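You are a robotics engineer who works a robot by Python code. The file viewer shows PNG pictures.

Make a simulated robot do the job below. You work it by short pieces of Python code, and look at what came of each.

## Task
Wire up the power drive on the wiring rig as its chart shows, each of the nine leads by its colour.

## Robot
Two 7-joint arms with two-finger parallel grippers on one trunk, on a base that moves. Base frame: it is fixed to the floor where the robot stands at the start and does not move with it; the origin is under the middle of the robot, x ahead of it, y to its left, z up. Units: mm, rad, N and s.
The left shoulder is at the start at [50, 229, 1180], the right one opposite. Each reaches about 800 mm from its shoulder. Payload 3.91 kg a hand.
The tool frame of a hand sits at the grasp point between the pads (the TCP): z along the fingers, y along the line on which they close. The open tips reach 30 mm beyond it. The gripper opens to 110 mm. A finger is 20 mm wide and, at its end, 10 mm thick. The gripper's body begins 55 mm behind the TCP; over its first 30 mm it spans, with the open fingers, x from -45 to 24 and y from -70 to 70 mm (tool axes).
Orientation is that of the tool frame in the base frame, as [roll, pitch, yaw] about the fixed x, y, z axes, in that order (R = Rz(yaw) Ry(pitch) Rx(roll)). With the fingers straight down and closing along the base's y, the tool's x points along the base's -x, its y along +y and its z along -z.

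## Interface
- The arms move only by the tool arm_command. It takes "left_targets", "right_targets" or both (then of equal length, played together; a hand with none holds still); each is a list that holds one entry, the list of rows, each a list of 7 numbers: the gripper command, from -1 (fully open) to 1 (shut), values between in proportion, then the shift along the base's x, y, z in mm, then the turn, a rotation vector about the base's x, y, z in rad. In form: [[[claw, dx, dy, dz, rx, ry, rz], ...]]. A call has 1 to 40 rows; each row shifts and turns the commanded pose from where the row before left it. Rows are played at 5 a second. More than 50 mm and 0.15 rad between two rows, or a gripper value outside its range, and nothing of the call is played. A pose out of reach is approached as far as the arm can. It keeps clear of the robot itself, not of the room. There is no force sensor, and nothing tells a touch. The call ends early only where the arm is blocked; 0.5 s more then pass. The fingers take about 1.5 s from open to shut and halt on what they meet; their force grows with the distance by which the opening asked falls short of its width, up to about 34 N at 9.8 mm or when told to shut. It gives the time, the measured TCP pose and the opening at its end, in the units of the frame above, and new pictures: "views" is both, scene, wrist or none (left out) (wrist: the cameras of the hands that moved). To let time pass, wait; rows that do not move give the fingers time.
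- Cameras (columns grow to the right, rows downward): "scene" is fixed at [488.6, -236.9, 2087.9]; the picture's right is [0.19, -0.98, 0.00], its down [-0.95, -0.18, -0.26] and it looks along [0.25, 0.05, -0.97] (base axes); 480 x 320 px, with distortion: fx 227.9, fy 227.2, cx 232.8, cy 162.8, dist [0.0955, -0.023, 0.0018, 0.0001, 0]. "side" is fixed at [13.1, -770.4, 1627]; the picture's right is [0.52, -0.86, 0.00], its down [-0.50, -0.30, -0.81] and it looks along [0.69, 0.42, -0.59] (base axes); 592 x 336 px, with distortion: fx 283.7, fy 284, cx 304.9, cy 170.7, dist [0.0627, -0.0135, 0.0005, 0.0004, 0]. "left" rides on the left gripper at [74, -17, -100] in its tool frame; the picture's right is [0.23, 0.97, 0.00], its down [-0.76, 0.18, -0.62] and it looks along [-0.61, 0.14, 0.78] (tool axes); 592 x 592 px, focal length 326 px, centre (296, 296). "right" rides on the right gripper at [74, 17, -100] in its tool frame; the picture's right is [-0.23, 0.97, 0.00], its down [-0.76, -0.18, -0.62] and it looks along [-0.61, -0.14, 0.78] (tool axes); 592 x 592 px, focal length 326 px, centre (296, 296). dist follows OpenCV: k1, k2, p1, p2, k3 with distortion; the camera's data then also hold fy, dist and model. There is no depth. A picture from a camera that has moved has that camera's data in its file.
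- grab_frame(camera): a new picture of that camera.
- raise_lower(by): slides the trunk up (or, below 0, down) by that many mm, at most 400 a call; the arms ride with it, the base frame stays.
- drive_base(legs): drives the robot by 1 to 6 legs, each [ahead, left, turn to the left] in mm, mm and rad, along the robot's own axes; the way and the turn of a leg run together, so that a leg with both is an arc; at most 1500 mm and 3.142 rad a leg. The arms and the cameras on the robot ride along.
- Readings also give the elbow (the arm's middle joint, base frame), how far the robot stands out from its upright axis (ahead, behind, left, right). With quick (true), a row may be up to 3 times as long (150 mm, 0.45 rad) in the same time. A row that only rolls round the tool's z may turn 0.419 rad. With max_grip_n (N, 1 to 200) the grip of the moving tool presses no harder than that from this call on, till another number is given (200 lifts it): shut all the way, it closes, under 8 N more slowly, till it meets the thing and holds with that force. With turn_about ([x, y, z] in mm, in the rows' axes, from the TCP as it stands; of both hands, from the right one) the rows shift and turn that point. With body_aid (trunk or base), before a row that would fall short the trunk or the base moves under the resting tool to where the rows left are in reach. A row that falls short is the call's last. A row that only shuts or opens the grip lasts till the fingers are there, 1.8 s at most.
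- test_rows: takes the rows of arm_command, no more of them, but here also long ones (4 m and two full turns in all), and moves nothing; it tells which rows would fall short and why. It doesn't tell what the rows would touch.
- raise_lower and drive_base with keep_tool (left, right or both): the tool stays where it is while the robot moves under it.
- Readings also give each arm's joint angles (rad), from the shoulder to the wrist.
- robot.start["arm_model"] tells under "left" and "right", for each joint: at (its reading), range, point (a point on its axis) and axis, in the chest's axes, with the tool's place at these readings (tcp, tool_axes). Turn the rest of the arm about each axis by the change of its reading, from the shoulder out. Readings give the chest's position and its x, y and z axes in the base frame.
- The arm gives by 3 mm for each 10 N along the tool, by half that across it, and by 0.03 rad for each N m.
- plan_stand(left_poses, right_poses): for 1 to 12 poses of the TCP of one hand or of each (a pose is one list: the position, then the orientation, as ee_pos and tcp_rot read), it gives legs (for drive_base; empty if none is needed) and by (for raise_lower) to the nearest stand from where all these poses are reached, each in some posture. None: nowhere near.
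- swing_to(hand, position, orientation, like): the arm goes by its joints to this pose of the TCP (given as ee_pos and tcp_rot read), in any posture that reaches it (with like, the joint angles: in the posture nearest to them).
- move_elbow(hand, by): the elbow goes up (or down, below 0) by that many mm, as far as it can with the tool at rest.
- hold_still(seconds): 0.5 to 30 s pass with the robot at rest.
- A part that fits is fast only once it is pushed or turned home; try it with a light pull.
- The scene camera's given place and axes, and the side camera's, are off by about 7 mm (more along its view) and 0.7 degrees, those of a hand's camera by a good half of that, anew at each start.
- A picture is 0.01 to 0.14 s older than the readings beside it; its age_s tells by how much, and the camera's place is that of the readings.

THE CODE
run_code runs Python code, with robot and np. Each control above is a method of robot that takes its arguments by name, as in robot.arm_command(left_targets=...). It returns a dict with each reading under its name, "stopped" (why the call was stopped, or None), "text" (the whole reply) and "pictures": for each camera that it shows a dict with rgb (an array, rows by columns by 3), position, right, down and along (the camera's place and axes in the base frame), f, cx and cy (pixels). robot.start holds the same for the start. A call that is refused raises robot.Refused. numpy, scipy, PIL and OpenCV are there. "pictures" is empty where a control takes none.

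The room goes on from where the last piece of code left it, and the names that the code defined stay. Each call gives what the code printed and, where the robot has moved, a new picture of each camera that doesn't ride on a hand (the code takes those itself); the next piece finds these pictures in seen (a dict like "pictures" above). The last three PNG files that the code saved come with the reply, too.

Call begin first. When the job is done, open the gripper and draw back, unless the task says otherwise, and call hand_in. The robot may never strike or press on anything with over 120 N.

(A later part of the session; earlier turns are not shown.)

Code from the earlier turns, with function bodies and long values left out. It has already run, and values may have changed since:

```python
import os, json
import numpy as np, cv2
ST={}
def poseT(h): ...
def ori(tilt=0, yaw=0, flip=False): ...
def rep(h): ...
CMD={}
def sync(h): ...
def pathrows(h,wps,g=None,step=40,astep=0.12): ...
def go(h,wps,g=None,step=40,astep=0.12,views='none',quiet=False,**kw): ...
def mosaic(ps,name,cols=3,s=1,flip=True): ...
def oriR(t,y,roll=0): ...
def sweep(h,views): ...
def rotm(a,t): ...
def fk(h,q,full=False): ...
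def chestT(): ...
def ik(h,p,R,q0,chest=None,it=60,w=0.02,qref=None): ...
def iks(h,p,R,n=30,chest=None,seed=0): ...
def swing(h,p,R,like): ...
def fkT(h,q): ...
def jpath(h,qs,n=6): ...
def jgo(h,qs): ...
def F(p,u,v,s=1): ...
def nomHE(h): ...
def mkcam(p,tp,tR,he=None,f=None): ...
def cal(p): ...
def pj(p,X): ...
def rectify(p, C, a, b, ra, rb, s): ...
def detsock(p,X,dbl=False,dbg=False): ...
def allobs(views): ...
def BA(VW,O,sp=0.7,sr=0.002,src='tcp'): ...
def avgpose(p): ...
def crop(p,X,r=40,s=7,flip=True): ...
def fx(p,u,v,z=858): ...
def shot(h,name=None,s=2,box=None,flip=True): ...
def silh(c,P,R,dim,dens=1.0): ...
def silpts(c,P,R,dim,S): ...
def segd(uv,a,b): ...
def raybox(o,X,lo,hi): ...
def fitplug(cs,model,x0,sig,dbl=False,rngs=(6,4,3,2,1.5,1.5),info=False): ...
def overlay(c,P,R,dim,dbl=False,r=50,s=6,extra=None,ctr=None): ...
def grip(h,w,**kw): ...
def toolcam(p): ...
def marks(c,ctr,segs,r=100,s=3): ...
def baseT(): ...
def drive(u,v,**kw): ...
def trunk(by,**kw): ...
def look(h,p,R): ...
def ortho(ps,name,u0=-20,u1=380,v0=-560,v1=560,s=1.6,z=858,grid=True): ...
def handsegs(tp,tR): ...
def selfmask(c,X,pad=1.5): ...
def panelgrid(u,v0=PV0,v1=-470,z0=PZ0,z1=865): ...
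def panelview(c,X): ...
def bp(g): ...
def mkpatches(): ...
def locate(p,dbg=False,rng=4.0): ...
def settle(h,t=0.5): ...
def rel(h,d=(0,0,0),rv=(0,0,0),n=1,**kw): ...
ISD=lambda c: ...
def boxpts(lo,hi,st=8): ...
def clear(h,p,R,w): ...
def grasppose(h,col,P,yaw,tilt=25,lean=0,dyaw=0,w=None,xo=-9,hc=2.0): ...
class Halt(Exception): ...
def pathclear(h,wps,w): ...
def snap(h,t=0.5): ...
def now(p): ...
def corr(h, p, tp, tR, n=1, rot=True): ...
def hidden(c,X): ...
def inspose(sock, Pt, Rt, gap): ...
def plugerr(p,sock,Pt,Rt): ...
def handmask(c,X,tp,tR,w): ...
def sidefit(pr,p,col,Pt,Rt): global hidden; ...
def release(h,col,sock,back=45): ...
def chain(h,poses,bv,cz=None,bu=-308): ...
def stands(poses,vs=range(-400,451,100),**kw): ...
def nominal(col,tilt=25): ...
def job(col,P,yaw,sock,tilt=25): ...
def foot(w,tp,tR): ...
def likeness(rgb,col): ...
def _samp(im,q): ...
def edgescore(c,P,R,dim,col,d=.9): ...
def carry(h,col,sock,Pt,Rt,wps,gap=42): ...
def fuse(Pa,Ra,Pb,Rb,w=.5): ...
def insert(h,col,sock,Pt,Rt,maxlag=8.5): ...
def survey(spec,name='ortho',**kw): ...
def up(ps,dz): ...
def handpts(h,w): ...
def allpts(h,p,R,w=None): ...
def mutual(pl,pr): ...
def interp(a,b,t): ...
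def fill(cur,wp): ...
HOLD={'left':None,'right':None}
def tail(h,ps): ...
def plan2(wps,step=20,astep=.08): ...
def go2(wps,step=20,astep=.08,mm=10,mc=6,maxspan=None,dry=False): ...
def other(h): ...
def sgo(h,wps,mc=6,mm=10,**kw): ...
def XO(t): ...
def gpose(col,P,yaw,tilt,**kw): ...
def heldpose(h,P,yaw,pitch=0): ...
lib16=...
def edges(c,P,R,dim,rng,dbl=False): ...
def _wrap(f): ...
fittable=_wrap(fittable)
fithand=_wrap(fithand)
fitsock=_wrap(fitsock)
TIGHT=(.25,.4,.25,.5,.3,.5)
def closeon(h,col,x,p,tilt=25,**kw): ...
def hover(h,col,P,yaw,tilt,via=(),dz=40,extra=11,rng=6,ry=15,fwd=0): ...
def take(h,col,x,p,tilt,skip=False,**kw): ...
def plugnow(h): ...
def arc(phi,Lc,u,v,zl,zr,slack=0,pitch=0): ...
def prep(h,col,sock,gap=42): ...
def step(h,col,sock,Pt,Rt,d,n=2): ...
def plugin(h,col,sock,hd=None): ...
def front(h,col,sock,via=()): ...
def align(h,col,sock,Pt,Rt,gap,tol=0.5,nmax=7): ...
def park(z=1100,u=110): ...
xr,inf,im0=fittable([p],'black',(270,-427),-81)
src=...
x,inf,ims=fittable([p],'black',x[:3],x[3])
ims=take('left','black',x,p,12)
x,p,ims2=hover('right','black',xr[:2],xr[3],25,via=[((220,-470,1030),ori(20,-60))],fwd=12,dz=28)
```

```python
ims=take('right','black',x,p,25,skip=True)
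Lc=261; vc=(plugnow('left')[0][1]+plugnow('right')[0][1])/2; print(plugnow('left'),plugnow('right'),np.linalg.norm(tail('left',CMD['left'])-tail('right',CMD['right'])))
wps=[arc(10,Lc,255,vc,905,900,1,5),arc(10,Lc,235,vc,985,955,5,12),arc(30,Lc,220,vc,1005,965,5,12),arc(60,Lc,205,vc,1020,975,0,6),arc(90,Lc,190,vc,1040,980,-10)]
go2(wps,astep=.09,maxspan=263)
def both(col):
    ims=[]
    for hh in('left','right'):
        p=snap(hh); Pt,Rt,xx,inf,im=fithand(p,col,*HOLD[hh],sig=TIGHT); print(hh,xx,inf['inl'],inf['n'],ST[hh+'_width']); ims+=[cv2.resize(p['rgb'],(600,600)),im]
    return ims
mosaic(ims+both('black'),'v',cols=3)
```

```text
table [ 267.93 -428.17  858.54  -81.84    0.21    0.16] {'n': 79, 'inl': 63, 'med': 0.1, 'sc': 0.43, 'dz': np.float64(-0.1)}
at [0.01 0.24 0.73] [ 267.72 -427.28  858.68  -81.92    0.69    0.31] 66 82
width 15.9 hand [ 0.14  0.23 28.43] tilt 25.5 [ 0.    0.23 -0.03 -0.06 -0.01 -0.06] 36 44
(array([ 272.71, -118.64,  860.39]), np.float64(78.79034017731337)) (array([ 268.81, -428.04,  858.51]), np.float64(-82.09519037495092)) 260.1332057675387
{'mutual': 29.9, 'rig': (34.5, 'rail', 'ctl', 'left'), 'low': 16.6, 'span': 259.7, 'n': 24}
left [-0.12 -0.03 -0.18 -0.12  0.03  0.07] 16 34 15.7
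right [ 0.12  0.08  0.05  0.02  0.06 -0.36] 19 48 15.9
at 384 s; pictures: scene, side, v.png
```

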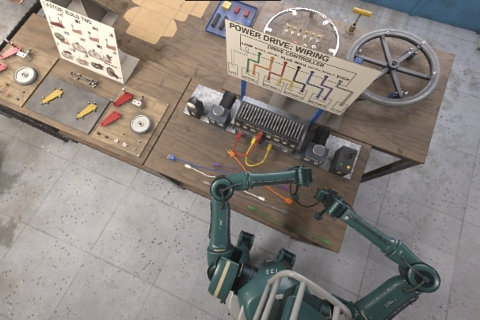

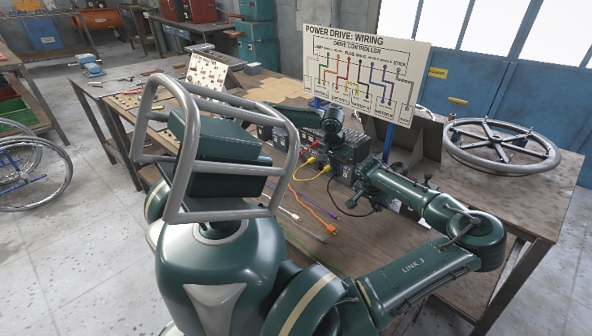

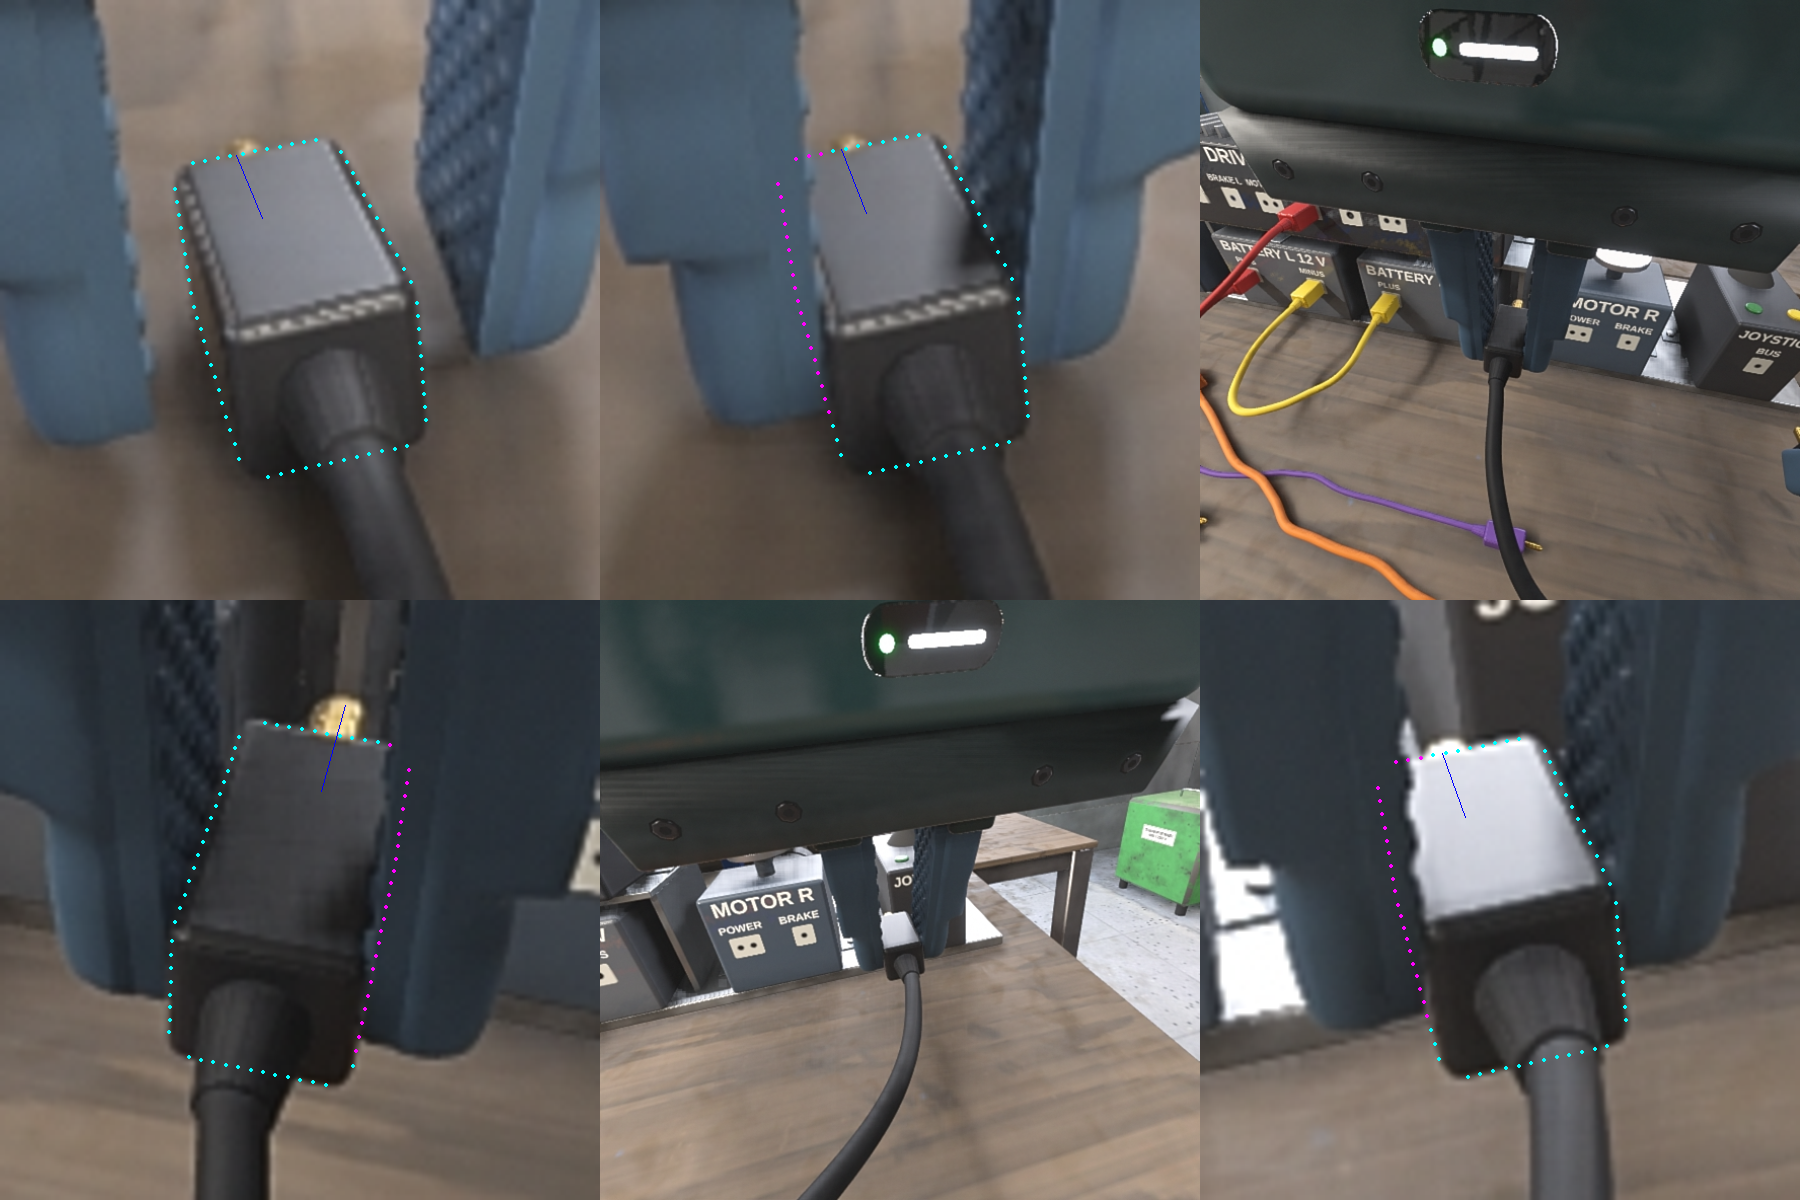

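```python
go2([(heldpose('left',plugnow('left')[0]+[0,0,8],0),heldpose('right',plugnow('right')[0]+[0,0,0],0))])
drive(-307,-110); print(plugnow('left'),plugnow('right'))
wps=[(heldpose('left',(250,15,1048),0),heldpose('right',(245,-135,965),0)),(heldpose('left',(300,16,1040),0),inspose('bRm',*HOLD['right'],42))]
go2(wps,maxspan=200); rep('left'); rep('right')
hd,p,ims=prep('right','black','bRm'); mosaic(ims,'v',cols=2,s=1.3)
print(mutual(CMD['left'],inspose('bRm',*HOLD['right'],0)),mutual(CMD['left'],up(inspose('bRm',*HOLD['right'],19),41)))
```

```text
{'mutual': 50.7, 'rig': (138.1, 'box', 'ctl', 'left'), 'low': 124.0, 'span': 179.0, 'n': 1}
base (array([-307.1 , -110.46]), 0.012999999999999984) 386.9
(array([ 213.73,  -18.67, 1047.5 ]), np.float64(0.04839507960796857)) (array([ 214.78, -184.03,  980.02]), np.float64(0.20872451502911912))
{'mutual': 33.4, 'rig': (47.2, 'fing', 'ctl', 'right'), 'low': 56.1, 'span': 187.8, 'n': 8}
left T [ 291.85   15.32 1062.5 ] z [ 0.22  0.   -0.98] y [0.01 1.   0.01] w 15.7 q [ 1.91  0.33 -1.78  1.15  1.75 -1.47  0.77] elb [  22.  209. 1226.]
right T [ 293.83 -121.71  936.3 ] z [ 0.43  0.   -0.9 ] y [-0.  1.  0.] w 15.9 q [ 1.72  0.19 -1.87  1.29  1.37 -1.16  1.2 ] elb [  53. -370. 1169.]
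hand [ 0.09  0.11 -0.07  0.09  0.13 -0.27] 38 52 {'gap': 41.54, 'tip': array([-0.05, -0.48]), 'front': array([-0.02, -0.49]), 'rpy': array([ 0.1, -0. , -0.2])} 51 15.9
23.3 23.1
at 389 s; pictures: scene, side, v.png
```

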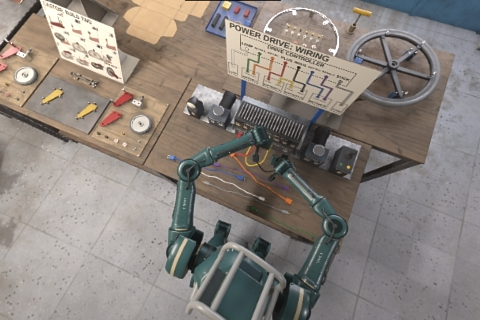

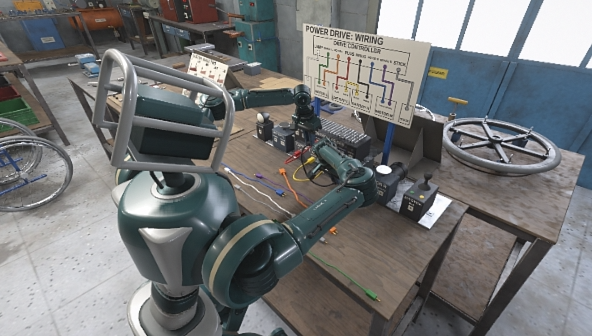

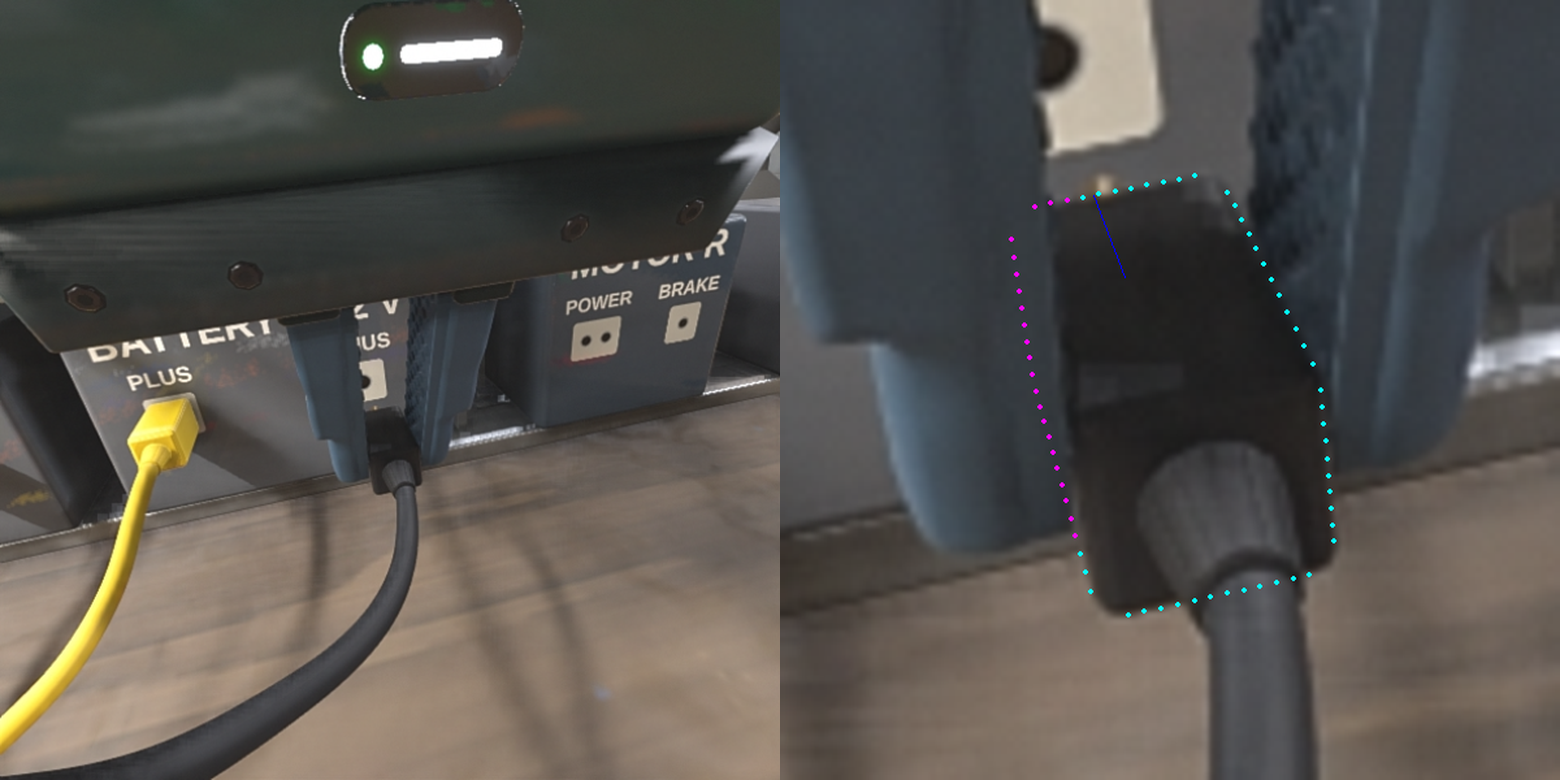

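```python
plugin('right','black','bRm',hd); os.replace('v.png','v0.png')
cp,cR=CMD['right']; sgo('right',[(cp+[-30,-60,40],None),((200,-330,1080),ori(15,0))])
cp,cR=CMD['left']
hd=front('left','black','cM',via=[(cp+[0,-28,0],None)])
```

```text
gap 41.49 [-0.12 -0.37] [ 0.1 -0.  -0.2] 51
   gap 17.19 [-0.22 -0.  ] [ 0.1 -0.  -0.1] 105
  6.5 gap  10.71 tip [0.23 0.11] rpy [ 0.   0.2 -0.3] slip [ 0.22 -0.2   0.22] lag [ 0.6  0.2 -0.1] n 103
  4.0 gap   7.34 tip [0.2 0.1] rpy [-0.   0.2 -0.2] slip [ 0.2  -0.19  0.19] lag [-0.1  0.1 -0.1] n 108
  6.0 gap   4.38 tip [0.17 0.07] rpy [-0.2  0.7 -0.3] slip [ 0.2  -0.21  0.16] lag [-2.9  0.2  0.2] n 114
  2.0 gap   2.38 tip [0.14 0.09] rpy [-0.1  0.7 -0.2] slip [ 0.19 -0.19  0.21] lag [-2.9  0.1  0.3] n 111
  2.0 gap   0.15 tip [0.13 0.05] rpy [-0.1  0.7 -0.3] slip [ 0.22 -0.21  0.23] lag [-2.7  0.1  0.2] n 106
  2.0 gap   0.15 tip [0.12 0.04] rpy [-0.2  0.8 -0.3] slip [ 0.21 -0.21  0.26] lag [-4.6  0.2  0.3] n 106
 -6.6 gap   0.15 tip [0.1  0.12] rpy [-0.1  0.1 -0.3] slip [ 0.23 -0.24  0.25] lag [ 1.6  0.1 -0.1] n 107
pull: moved 0.0 at -1.2
  1.5 gap   0.14 tip [0.1 0.1] rpy [-0.1  0.2 -0.4] slip [ 0.19 -0.19  0.2 ] lag [ 0.2  0.2 -0.1] n 107
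seated [ 0.49 -0.03 -0.13 -2.64  0.69 -1.62] 58 88
after [ 0.34  0.07 -0.06 -2.95  0.56 -0.98] 36 67
left T [ 302.95  -11.12 1032.4 ] z [ 0.22  0.   -0.98] y [0.01 1.   0.01] w 15.7 q [ 1.84  0.25 -1.77  1.07  1.71 -1.43  0.78] elb [  35.  184. 1210.]
hand [-0.12 -0.19 -0.21  0.02  0.06 -0.25] 31 48 {'gap': 36.92, 'tip': array([ 0.12, -0.2 ]), 'front': array([ 0.15, -0.19]), 'rpy': array([ 0.2,  0.1, -0.1])} 187 15.7
at 408 s; pictures: scene, side, v0.png, v.png
```

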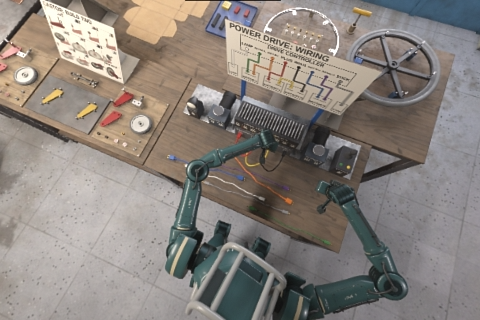

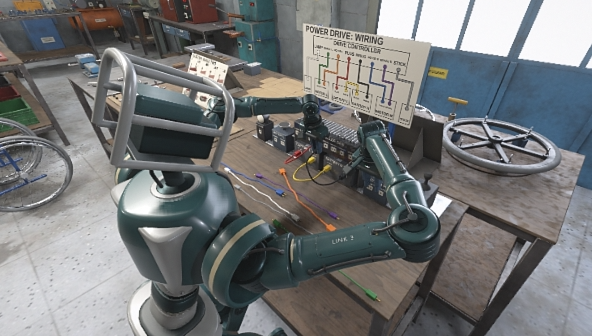

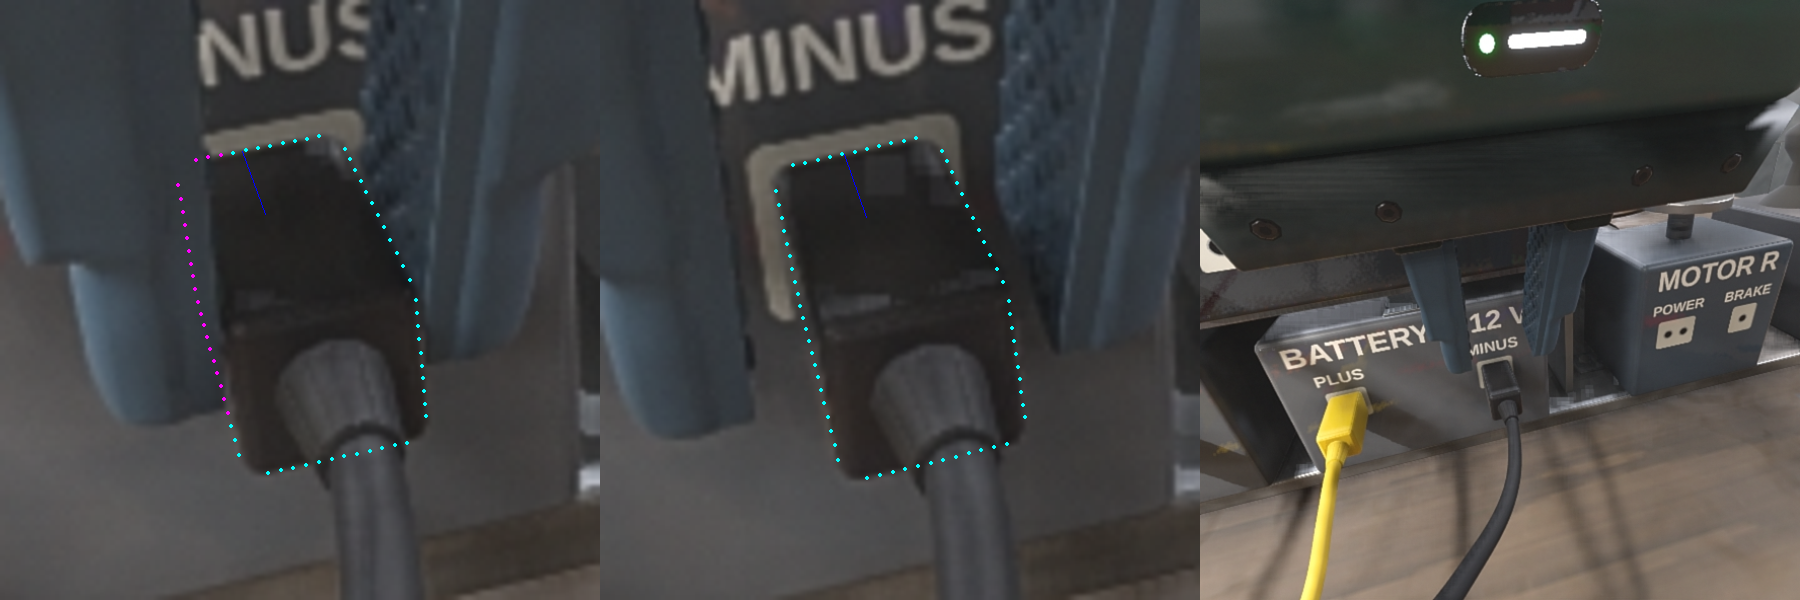

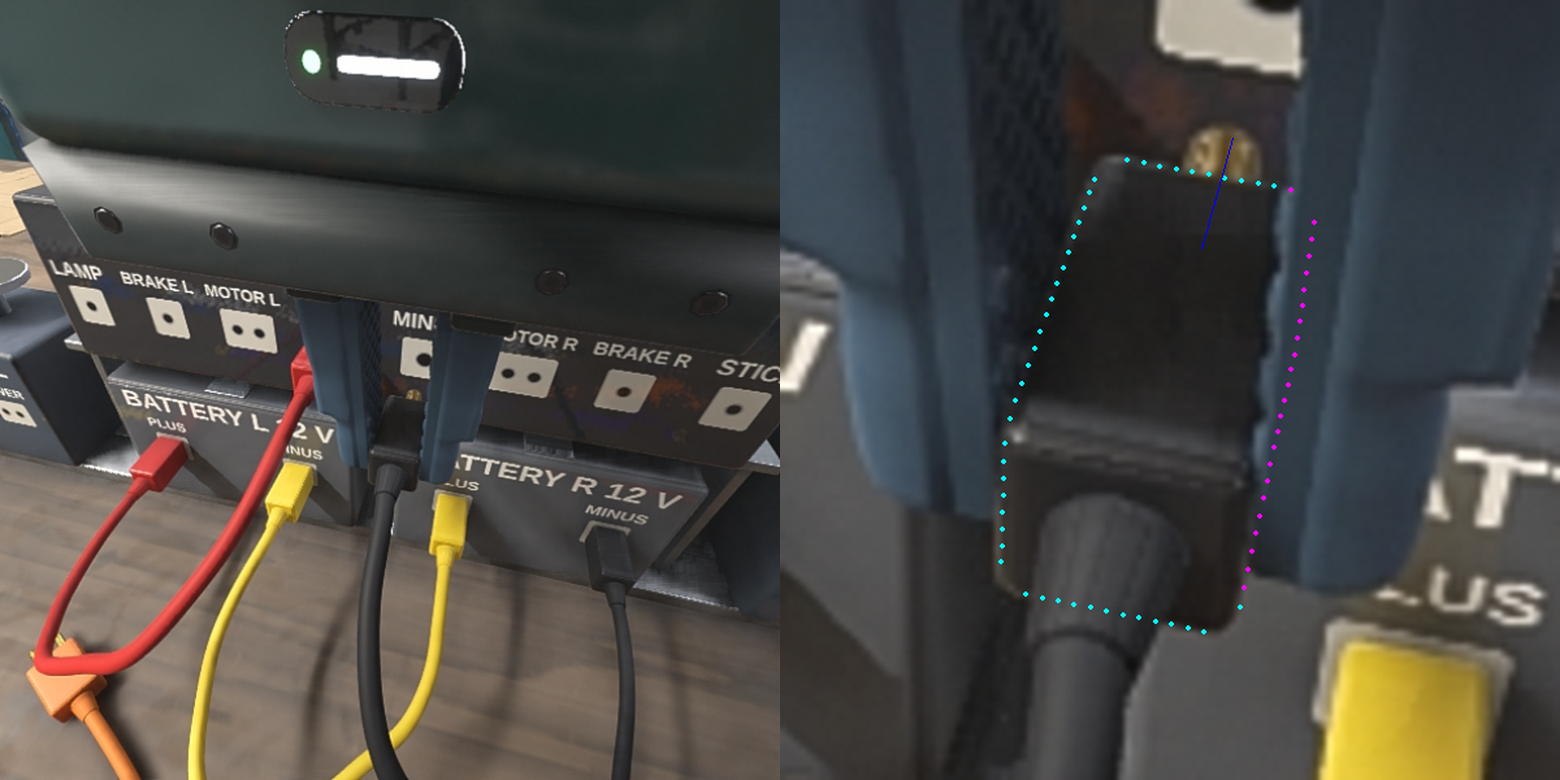

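```python
plugin('left','black','cM',HOLD['left'])
cp,cR=CMD['left']; sgo('left',[(cp+[-40,0,30],None)])
ps=survey([('left',[((190,100,1130),ori(-5,-10)),((90,200,1100),ori(-15,-10))]),('right',[((190,-200,1130),ori(-5,10)),((100,-380,1100),ori(-15,10))])])
```

```text
gap 36.76 [0.45 0.18] [0.2 0.  0.1] 189
   gap 15.98 [-0.99 -0.18] [0.2 0.  0.1] 265
   gap 16.31 [ 0.13 -0.23] [0.2 0.  0.1] 264
  6.5 gap  10.37 tip [ 0.36 -0.41] rpy [0.1 0.  0. ] slip [ 0.02 -0.45  0.17] lag [-0.6  0.2 -0.3] n 296
  4.0 gap   8.31 tip [ 0.35 -0.4 ] rpy [ 0.2  0.3 -0. ] slip [-0.   -0.44  0.2 ] lag [-2.4  0.2 -0.2] n 309
Traceback (most recent call last):
  File "code72", line 2, in <module>
    plugin('left','black','cM',HOLD['left'])
    ~~~~~~^^^^^^^^^^^^^^^^^^^^^^^^^^^^^^^^^^
  File "code61", line 8, in plugin
    Pt,Rt=hd or HOLD[h]; im=insert(h,col,sock,Pt,Rt); im2=release(h,col,sock); HOLD[h]=None
                            ~~~~~~^^^^^^^^^^^^^^^^^^
  File "code51", line 10, in insert
    if f>2.2: raise Halt('resistance early')
              ^^^^^^^^^^^^^^^^^^^^^^^^^^^^^^
Halt: resistance early
at 414 s; pictures: scene, side
```

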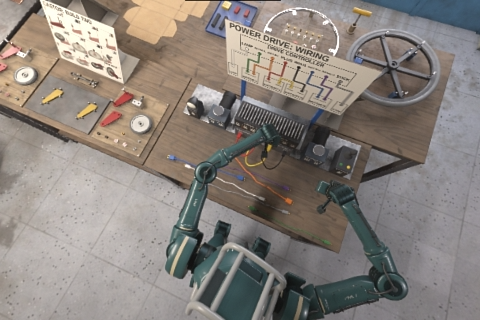

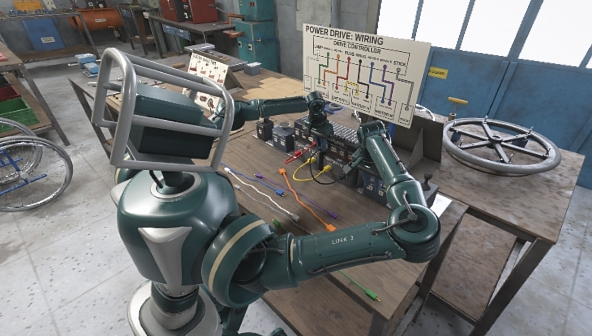

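```python
p,im=step('left','black','cM',*HOLD['left'],(0,0,0),1)
p2,im2=step('left','black','cM',*HOLD['left'],(1.5,0,0),2)
mosaic([cv2.resize(p['rgb'],(600,600)),im,im2],'v',cols=3)
```

```text
0.0 gap   8.31 tip [ 0.36 -0.4 ] rpy [ 0.2  0.3 -0. ] slip [-0.   -0.42  0.18] lag [-2.4  0.2 -0.2] n 310
  1.5 gap   6.25 tip [ 0.32 -0.41] rpy [0.2 0.2 0. ] slip [ 0.03 -0.47  0.2 ] lag [-1.9  0.1 -0.2] n 312
at 416 s; pictures: scene, side, v.png
```

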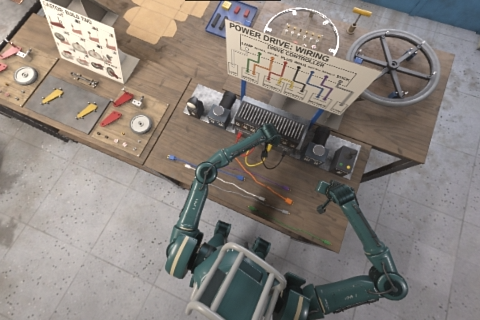

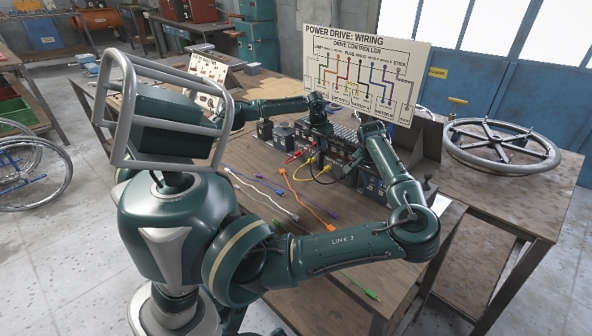

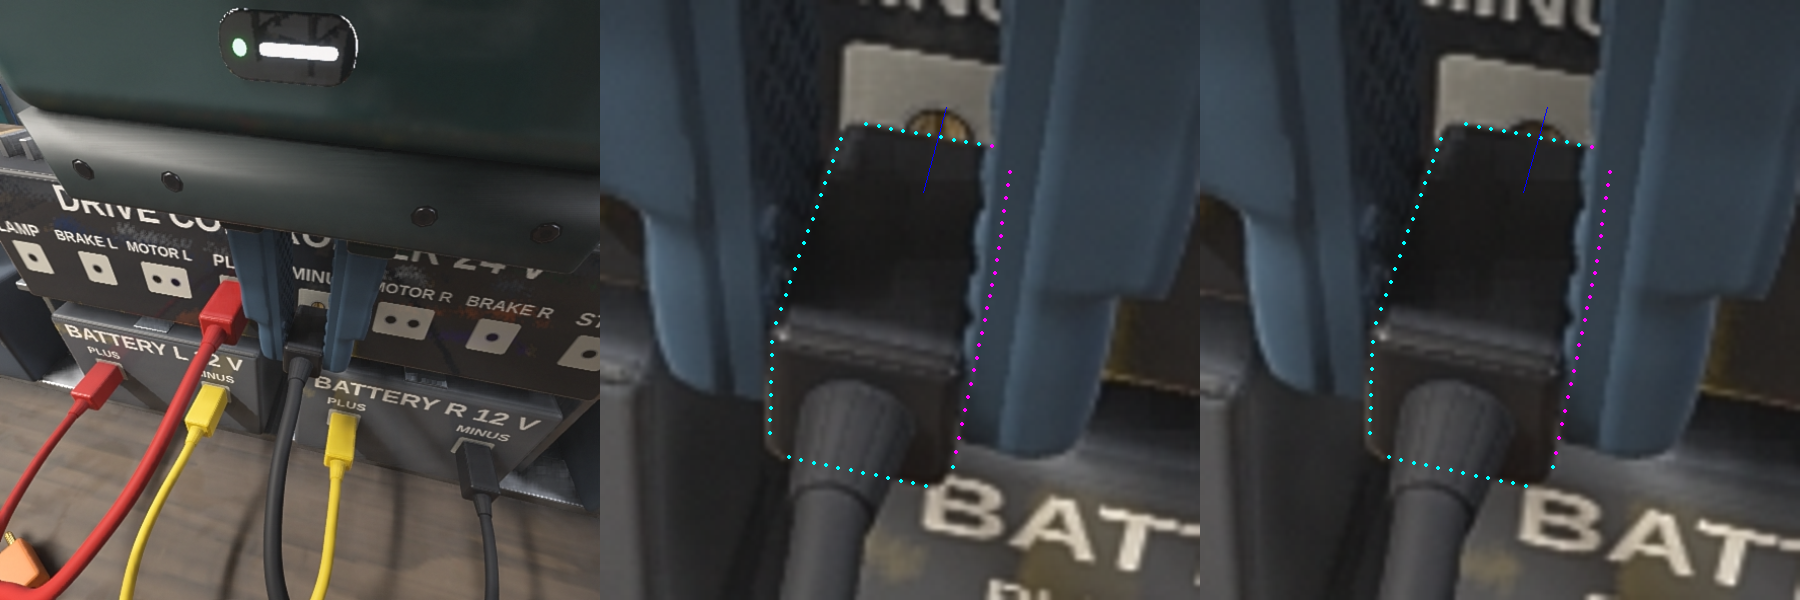

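```python
def pushhome(h,col,sock,Pt,Rt,lag0,maxlag=8.5,first=None):
    def st(d,n=2):
        p,im=step(h,col,sock,Pt,Rt,(d,0,0),n); return p,im,plugerr(p,sock,Pt,Rt)['gap'],lag0-(now(p)[0]-CMD[h][0])[0]
    p,im,g,f=st(first or 2,4)
    for i in range(10):
        g0=g; p,im,g,f=st(2)
        if g<1.8 and g0-g<.2 and f>3.5: break
        if f>maxlag: raise Halt('too much force')
    else: raise Halt('not home')
    home=g; p,im,g,f=st(-f-1.5,3); print('pull: moved',round(g-home,2),'at',round(f,1))
    if g-home>.3: raise Halt('comes out')
    p,im,g,f=st(-f+.3,1); return im
LAG0={}
def insert(h,col,sock,Pt,Rt):
    p=align(h,col,sock,Pt,Rt,17.3); lag0=LAG0[h]=(now(p)[0]-CMD[h][0])[0]
    def st(d,n=2):
        p,im=step(h,col,sock,Pt,Rt,(d,0,0),n); return p,im,plugerr(p,sock,Pt,Rt)['gap'],lag0-(now(p)[0]-CMD[h][0])[0]
    p,im,g,f=st(6.5,4)
    if f>1.9: raise Halt('resistance at the mouth')
    p,im,g,f=st(4,3)
    if f>3.2 or g>9.5: raise Halt('resistance early')
    return pushhome(h,col,sock,Pt,Rt,lag0,first=4)
def finish(h,col,sock,im,name='v'):
    im2=release(h,col,sock); HOLD[h]=None
    p=snap(h); x,inf,ims=fitsock([p],col,sock); print('after',x,inf['inl'],inf['n'])
    mosaic([im,im2,cv2.resize(p['rgb'],(600,600))],name,cols=3,s=.8)
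def plugin(h,col,sock,hd=None,name='v'):
    Pt,Rt=hd or HOLD[h]; HOLD[h]=(Pt,Rt); finish(h,col,sock,insert(h,col,sock,Pt,Rt),name)
im=pushhome('left','black','cM',*HOLD['left'],0.0); finish('left','black','cM',im)
cp,cR=CMD['left']; sgo('left',[(cp+[-40,0,30],None)])
ps=survey([('left',[((190,100,1130),ori(-5,-10)),((90,200,1100),ori(-15,-10))]),('right',[((190,-200,1130),ori(-5,10)),((100,-380,1100),ori(-15,10))])])
```

```text
2.0 gap   5.60 tip [ 0.31 -0.4 ] rpy [0.2 0.3 0.1] slip [-0.06 -0.42  0.13] lag [-3.2  0.  -0.1] n 321
  2.0 gap   4.74 tip [ 0.32 -0.41] rpy [0.2 0.5 0. ] slip [ 0.02 -0.45  0.18] lag [-4.2  0.1  0. ] n 318
  2.0 gap   3.54 tip [ 0.3  -0.42] rpy [0.3 0.6 0.2] slip [ 0.05 -0.46  0.19] lag [-5.  -0.   0.1] n 317
  2.0 gap   0.17 tip [ 0.28 -0.39] rpy [0.2 0.4 0. ] slip [ 0.06 -0.45  0.17] lag [-3.7  0.1 -0. ] n 324
  2.0 gap  -0.54 tip [ 0.27 -0.4 ] rpy [ 0.2  0.6 -0. ] slip [ 0.06 -0.44  0.17] lag [-4.9  0.1  0. ] n 328
  2.0 gap  -0.57 tip [ 0.28 -0.43] rpy [0.3 0.8 0.1] slip [ 0.07 -0.45  0.18] lag [-6.8 -0.   0.1] n 325
 -8.3 gap  -0.43 tip [ 0.3  -0.29] rpy [ 0.1 -0.4  0. ] slip [ 0.06 -0.45  0.19] lag [ 0.9  0.2 -0.4] n 334
pull: moved 0.14 at -0.9
  1.2 gap  -0.42 tip [ 0.29 -0.32] rpy [ 0.1 -0.1 -0. ] slip [ 0.06 -0.45  0.19] lag [-0.2  0.2 -0.3] n 331
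seated [ 0.02  0.36 -0.07  3.2   0.45  0.58] 72 87
after [-0.51  0.33 -0.02  2.77  0.2   0.25] 50 61
at 440 s; pictures: scene, side, v.png, ortho.png
```

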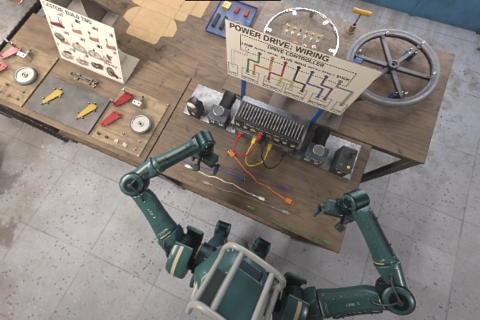

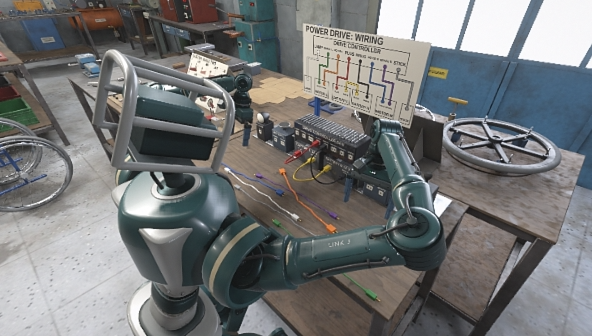

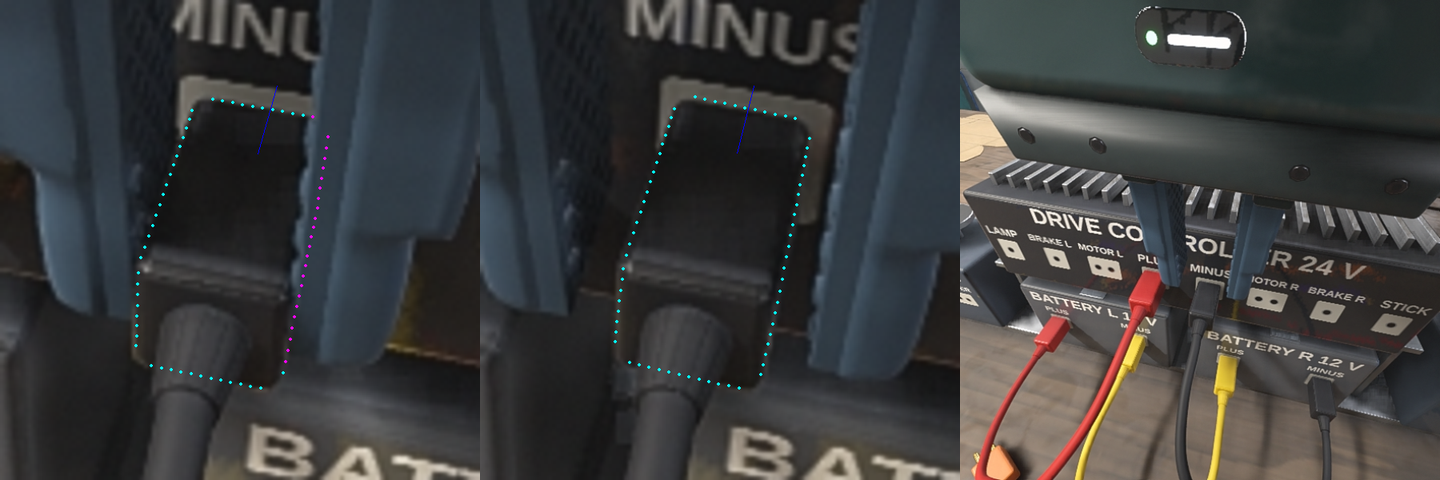

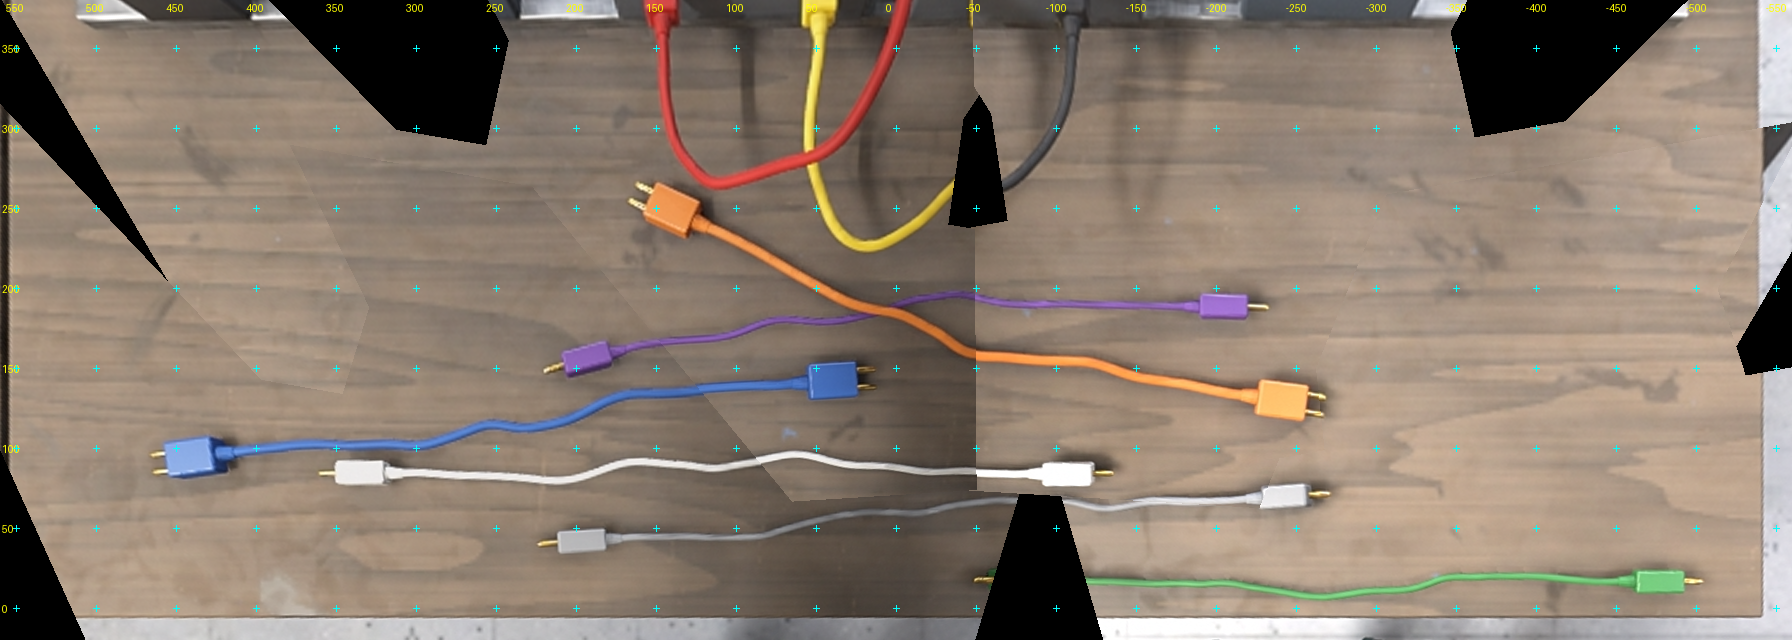

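```python
for bu in(-308,-360,-420):
  for bv in(-400,-350,-300,-250,-200):
    print(bu,bv,chain('right',[gpose('orange',(131,-239),-97,12),up(gpose('orange',(125,-570),-93,12),60)],bv,bu=bu),chain('left',[gpose('orange',(140,-175),85,25),up(gpose('orange',(140,-175),85,25),100)],bv,bu=bu))
```

```text
-308 -400 -1.0 0.24
-308 -350 0.03 0.24
-308 -300 -0.13 0.18
-308 -250 -0.18 0.15
-308 -200 -0.15 0.15
-360 -400 -1.04 0.24
-360 -350 -0.24 0.26
-360 -300 0.18 0.26
-360 -250 0.15 0.25
-360 -200 0.15 0.22
-420 -400 -2.01 0.24
-420 -350 -0.62 0.23
-420 -300 -0.6 0.22
-420 -250 0.24 0.2
-420 -200 0.38 0.16
at 440 s; pictures: none, as the robot has not moved
```

```python
park(); drive(-375,-270)
x,p,ims=hover('right','orange',(130.5,-239.5),-97.4,14,via=[((140,-330,1050),ori(14,-50))]); mosaic(ims,'v'); rep('right')
```

```text
{'mutual': 432.9, 'rig': (226.4, 'box', 'ctl', 'left'), 'low': 218.0, 'span': 0.0, 'n': 5}
base (array([-373.2 , -263.39]), 0.015999999999999986) 443.4
orange [ 130.25 -239.33  857.76  -97.85   -0.34    0.26] {'n': 86, 'inl': 86, 'med': 0.07, 'sc': 0.75, 'dz': np.float64(0.0)}
right T [ 130.19 -231.97  923.1 ] z [-0.03 -0.24 -0.97] y [ 0.99 -0.12  0.  ] w 32.5 q [ 1.81 -0.13 -2.07  1.04  1.97 -1.49  2.77] elb [ -23. -429. 1188.]
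at 450 s; pictures: scene, side, v.png
```

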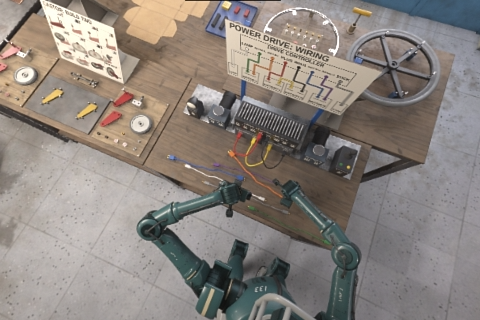

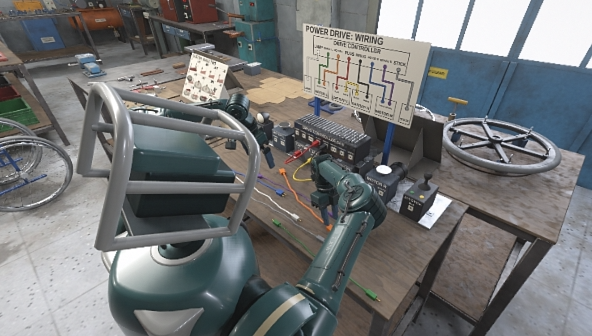

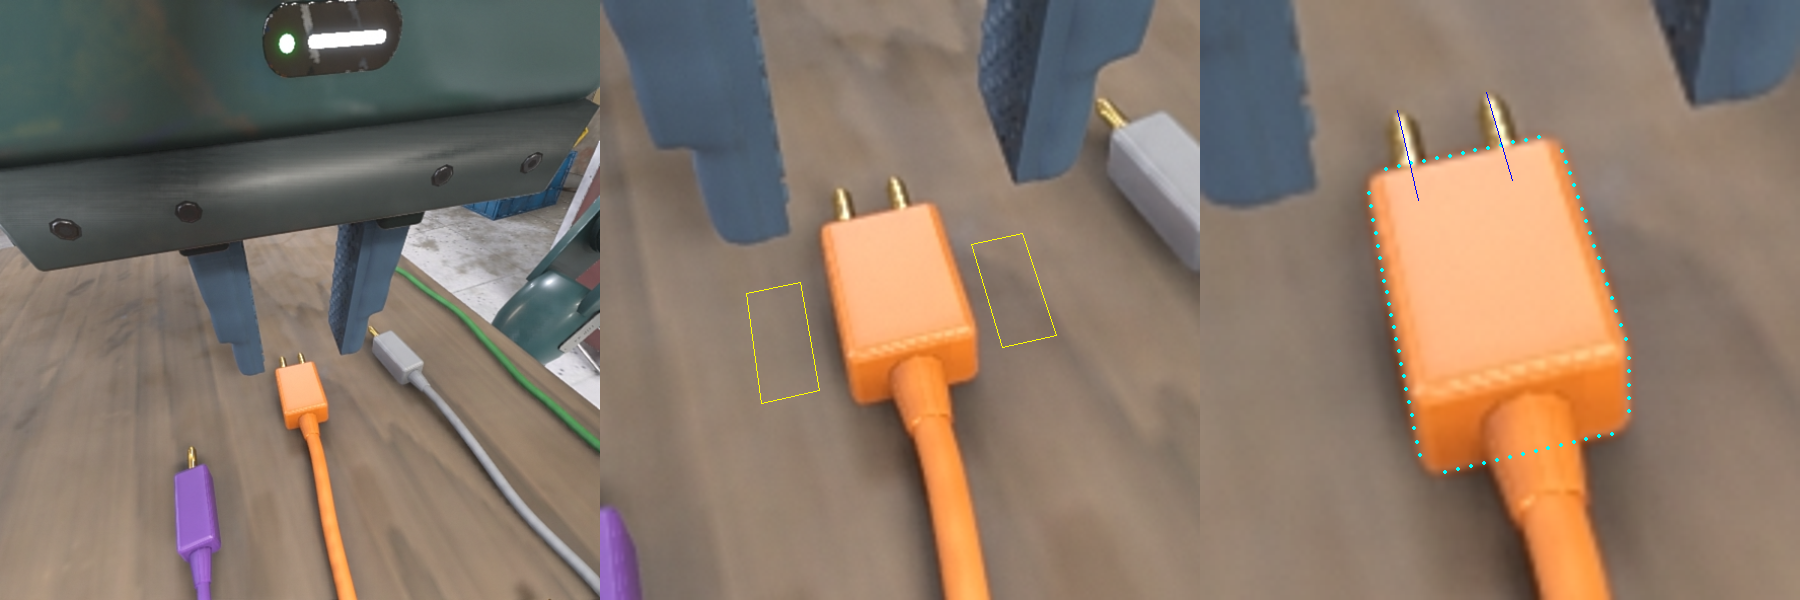

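```python
ims=take('right','orange',x,p,14)
wps=[heldpose('right',(129,-245,868),-97),heldpose('right',(124,-320,885),-96,-4),heldpose('right',(122,-370,950),-95,-14),heldpose('right',(122,-500,950),-93,-14),heldpose('right',(125,-565,866),-91,0)]
sgo('right',wps,step=14); rep('right')
ps=survey([('left',[((130,-60,1100),ori(-15,-10))])],v0=-450,v1=300,s=2.3); mosaic(ims,'v',cols=2,s=.8)
```

```text
table [ 130.27 -238.92  857.21  -98.14    0.     -1.02] {'n': 93, 'inl': 89, 'med': 0.15, 'sc': 0.72, 'dz': np.float64(-0.6)}
at [-0.14 -1.23  0.73] [ 130.27 -240.04  857.27  -97.77   -0.41   -0.35] 92 96
width 20.6 hand [-1.64  0.05 28.46] tilt 13.6 [ 0.02  0.05  0.06 -0.05 -0.04  0.12] 60 60
right T [ 125.83 -556.98  893.3 ] z [-0.   -0.24 -0.97] y [ 1.   -0.02  0.  ] w 20.6 q [ 1.87  0.76 -2.17  1.62  1.61 -1.35  2.41] elb [ -88. -692. 1190.]
at 464 s; pictures: scene, side, ortho.png, v.png
```

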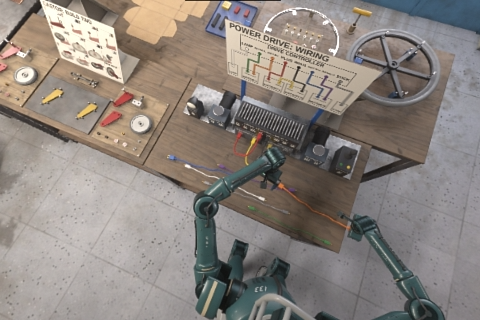

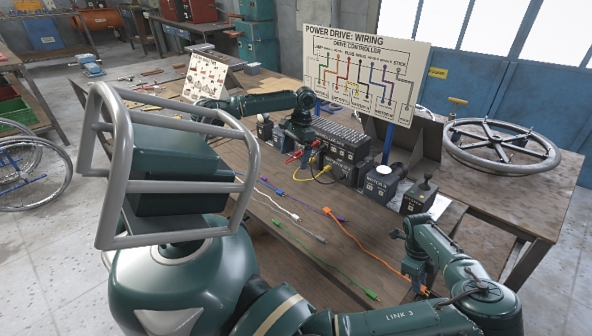

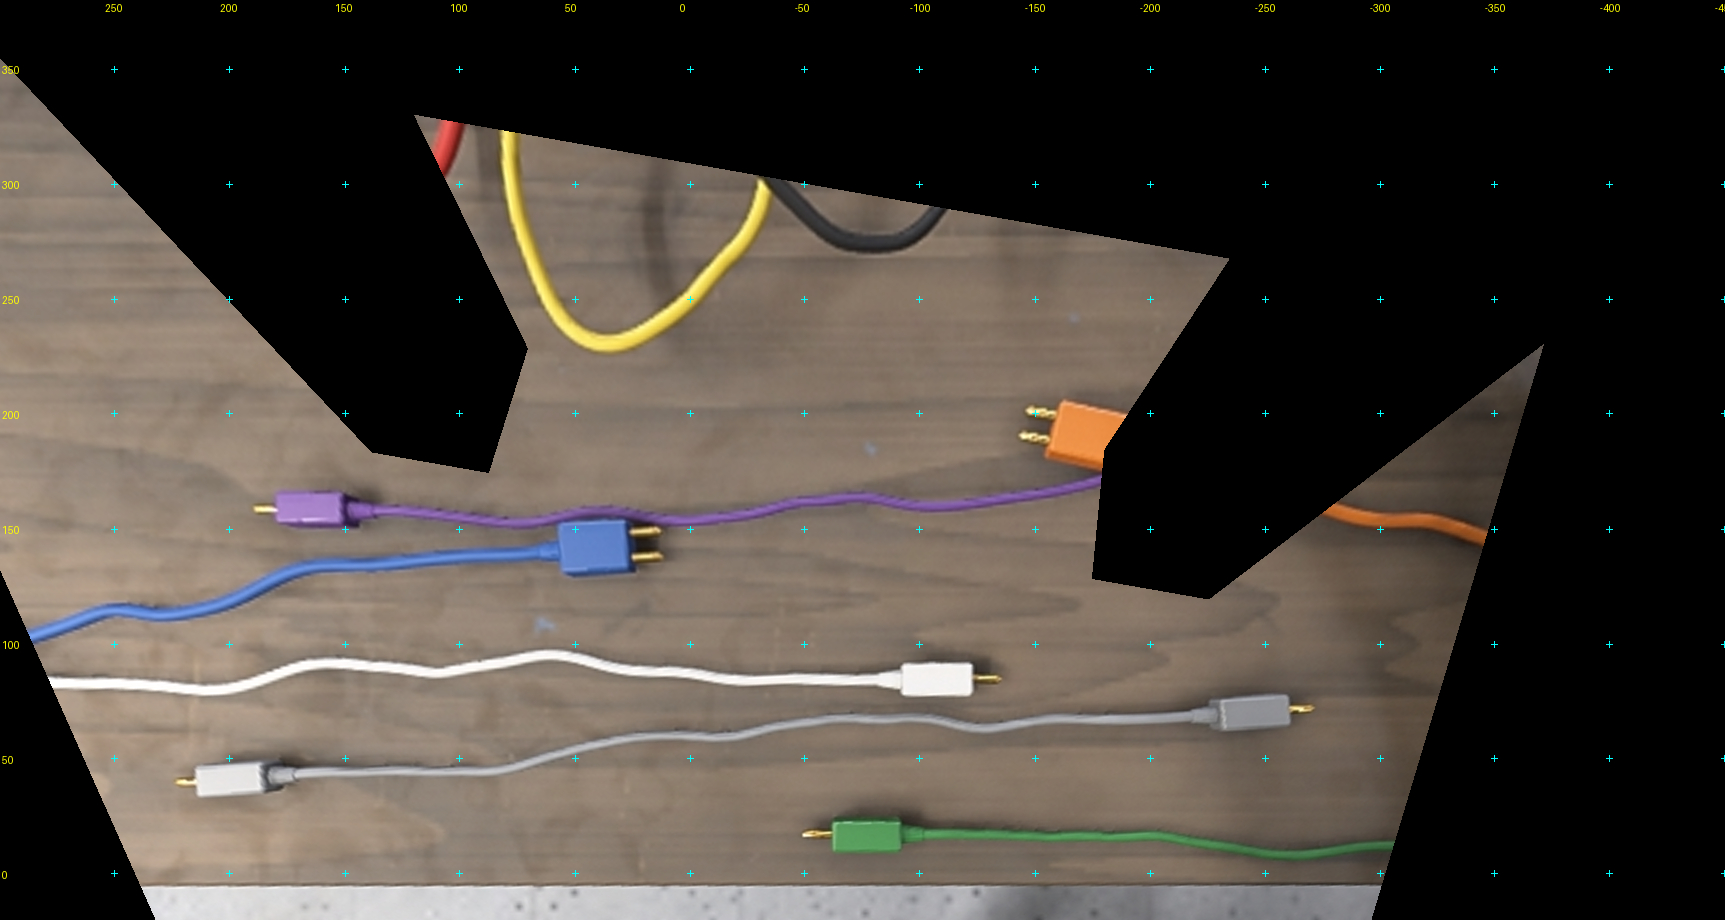

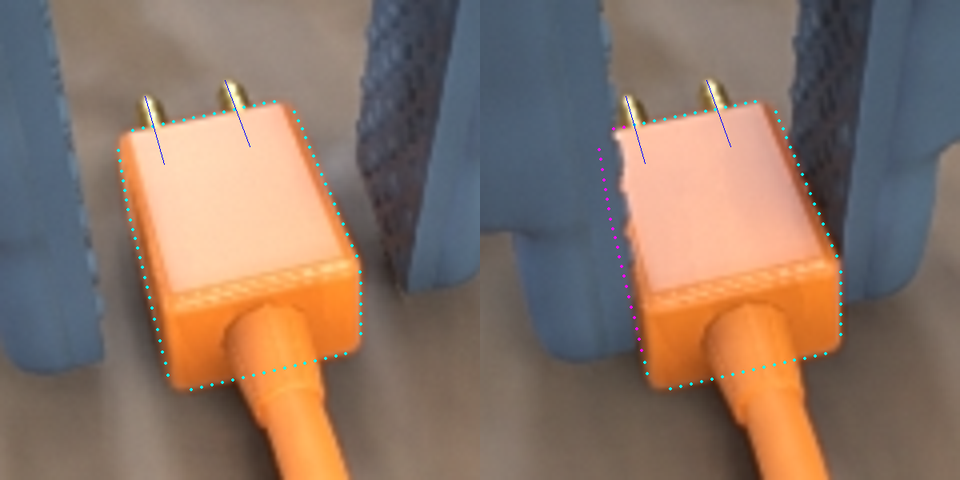

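```python
ps=survey([('left',[((170,-170,1080),ori(-10,-5))])],v0=-450,v1=50,u0=30,u1=330,s=3.2)
```

```text
at 466 s; pictures: scene, side, ortho.png
```

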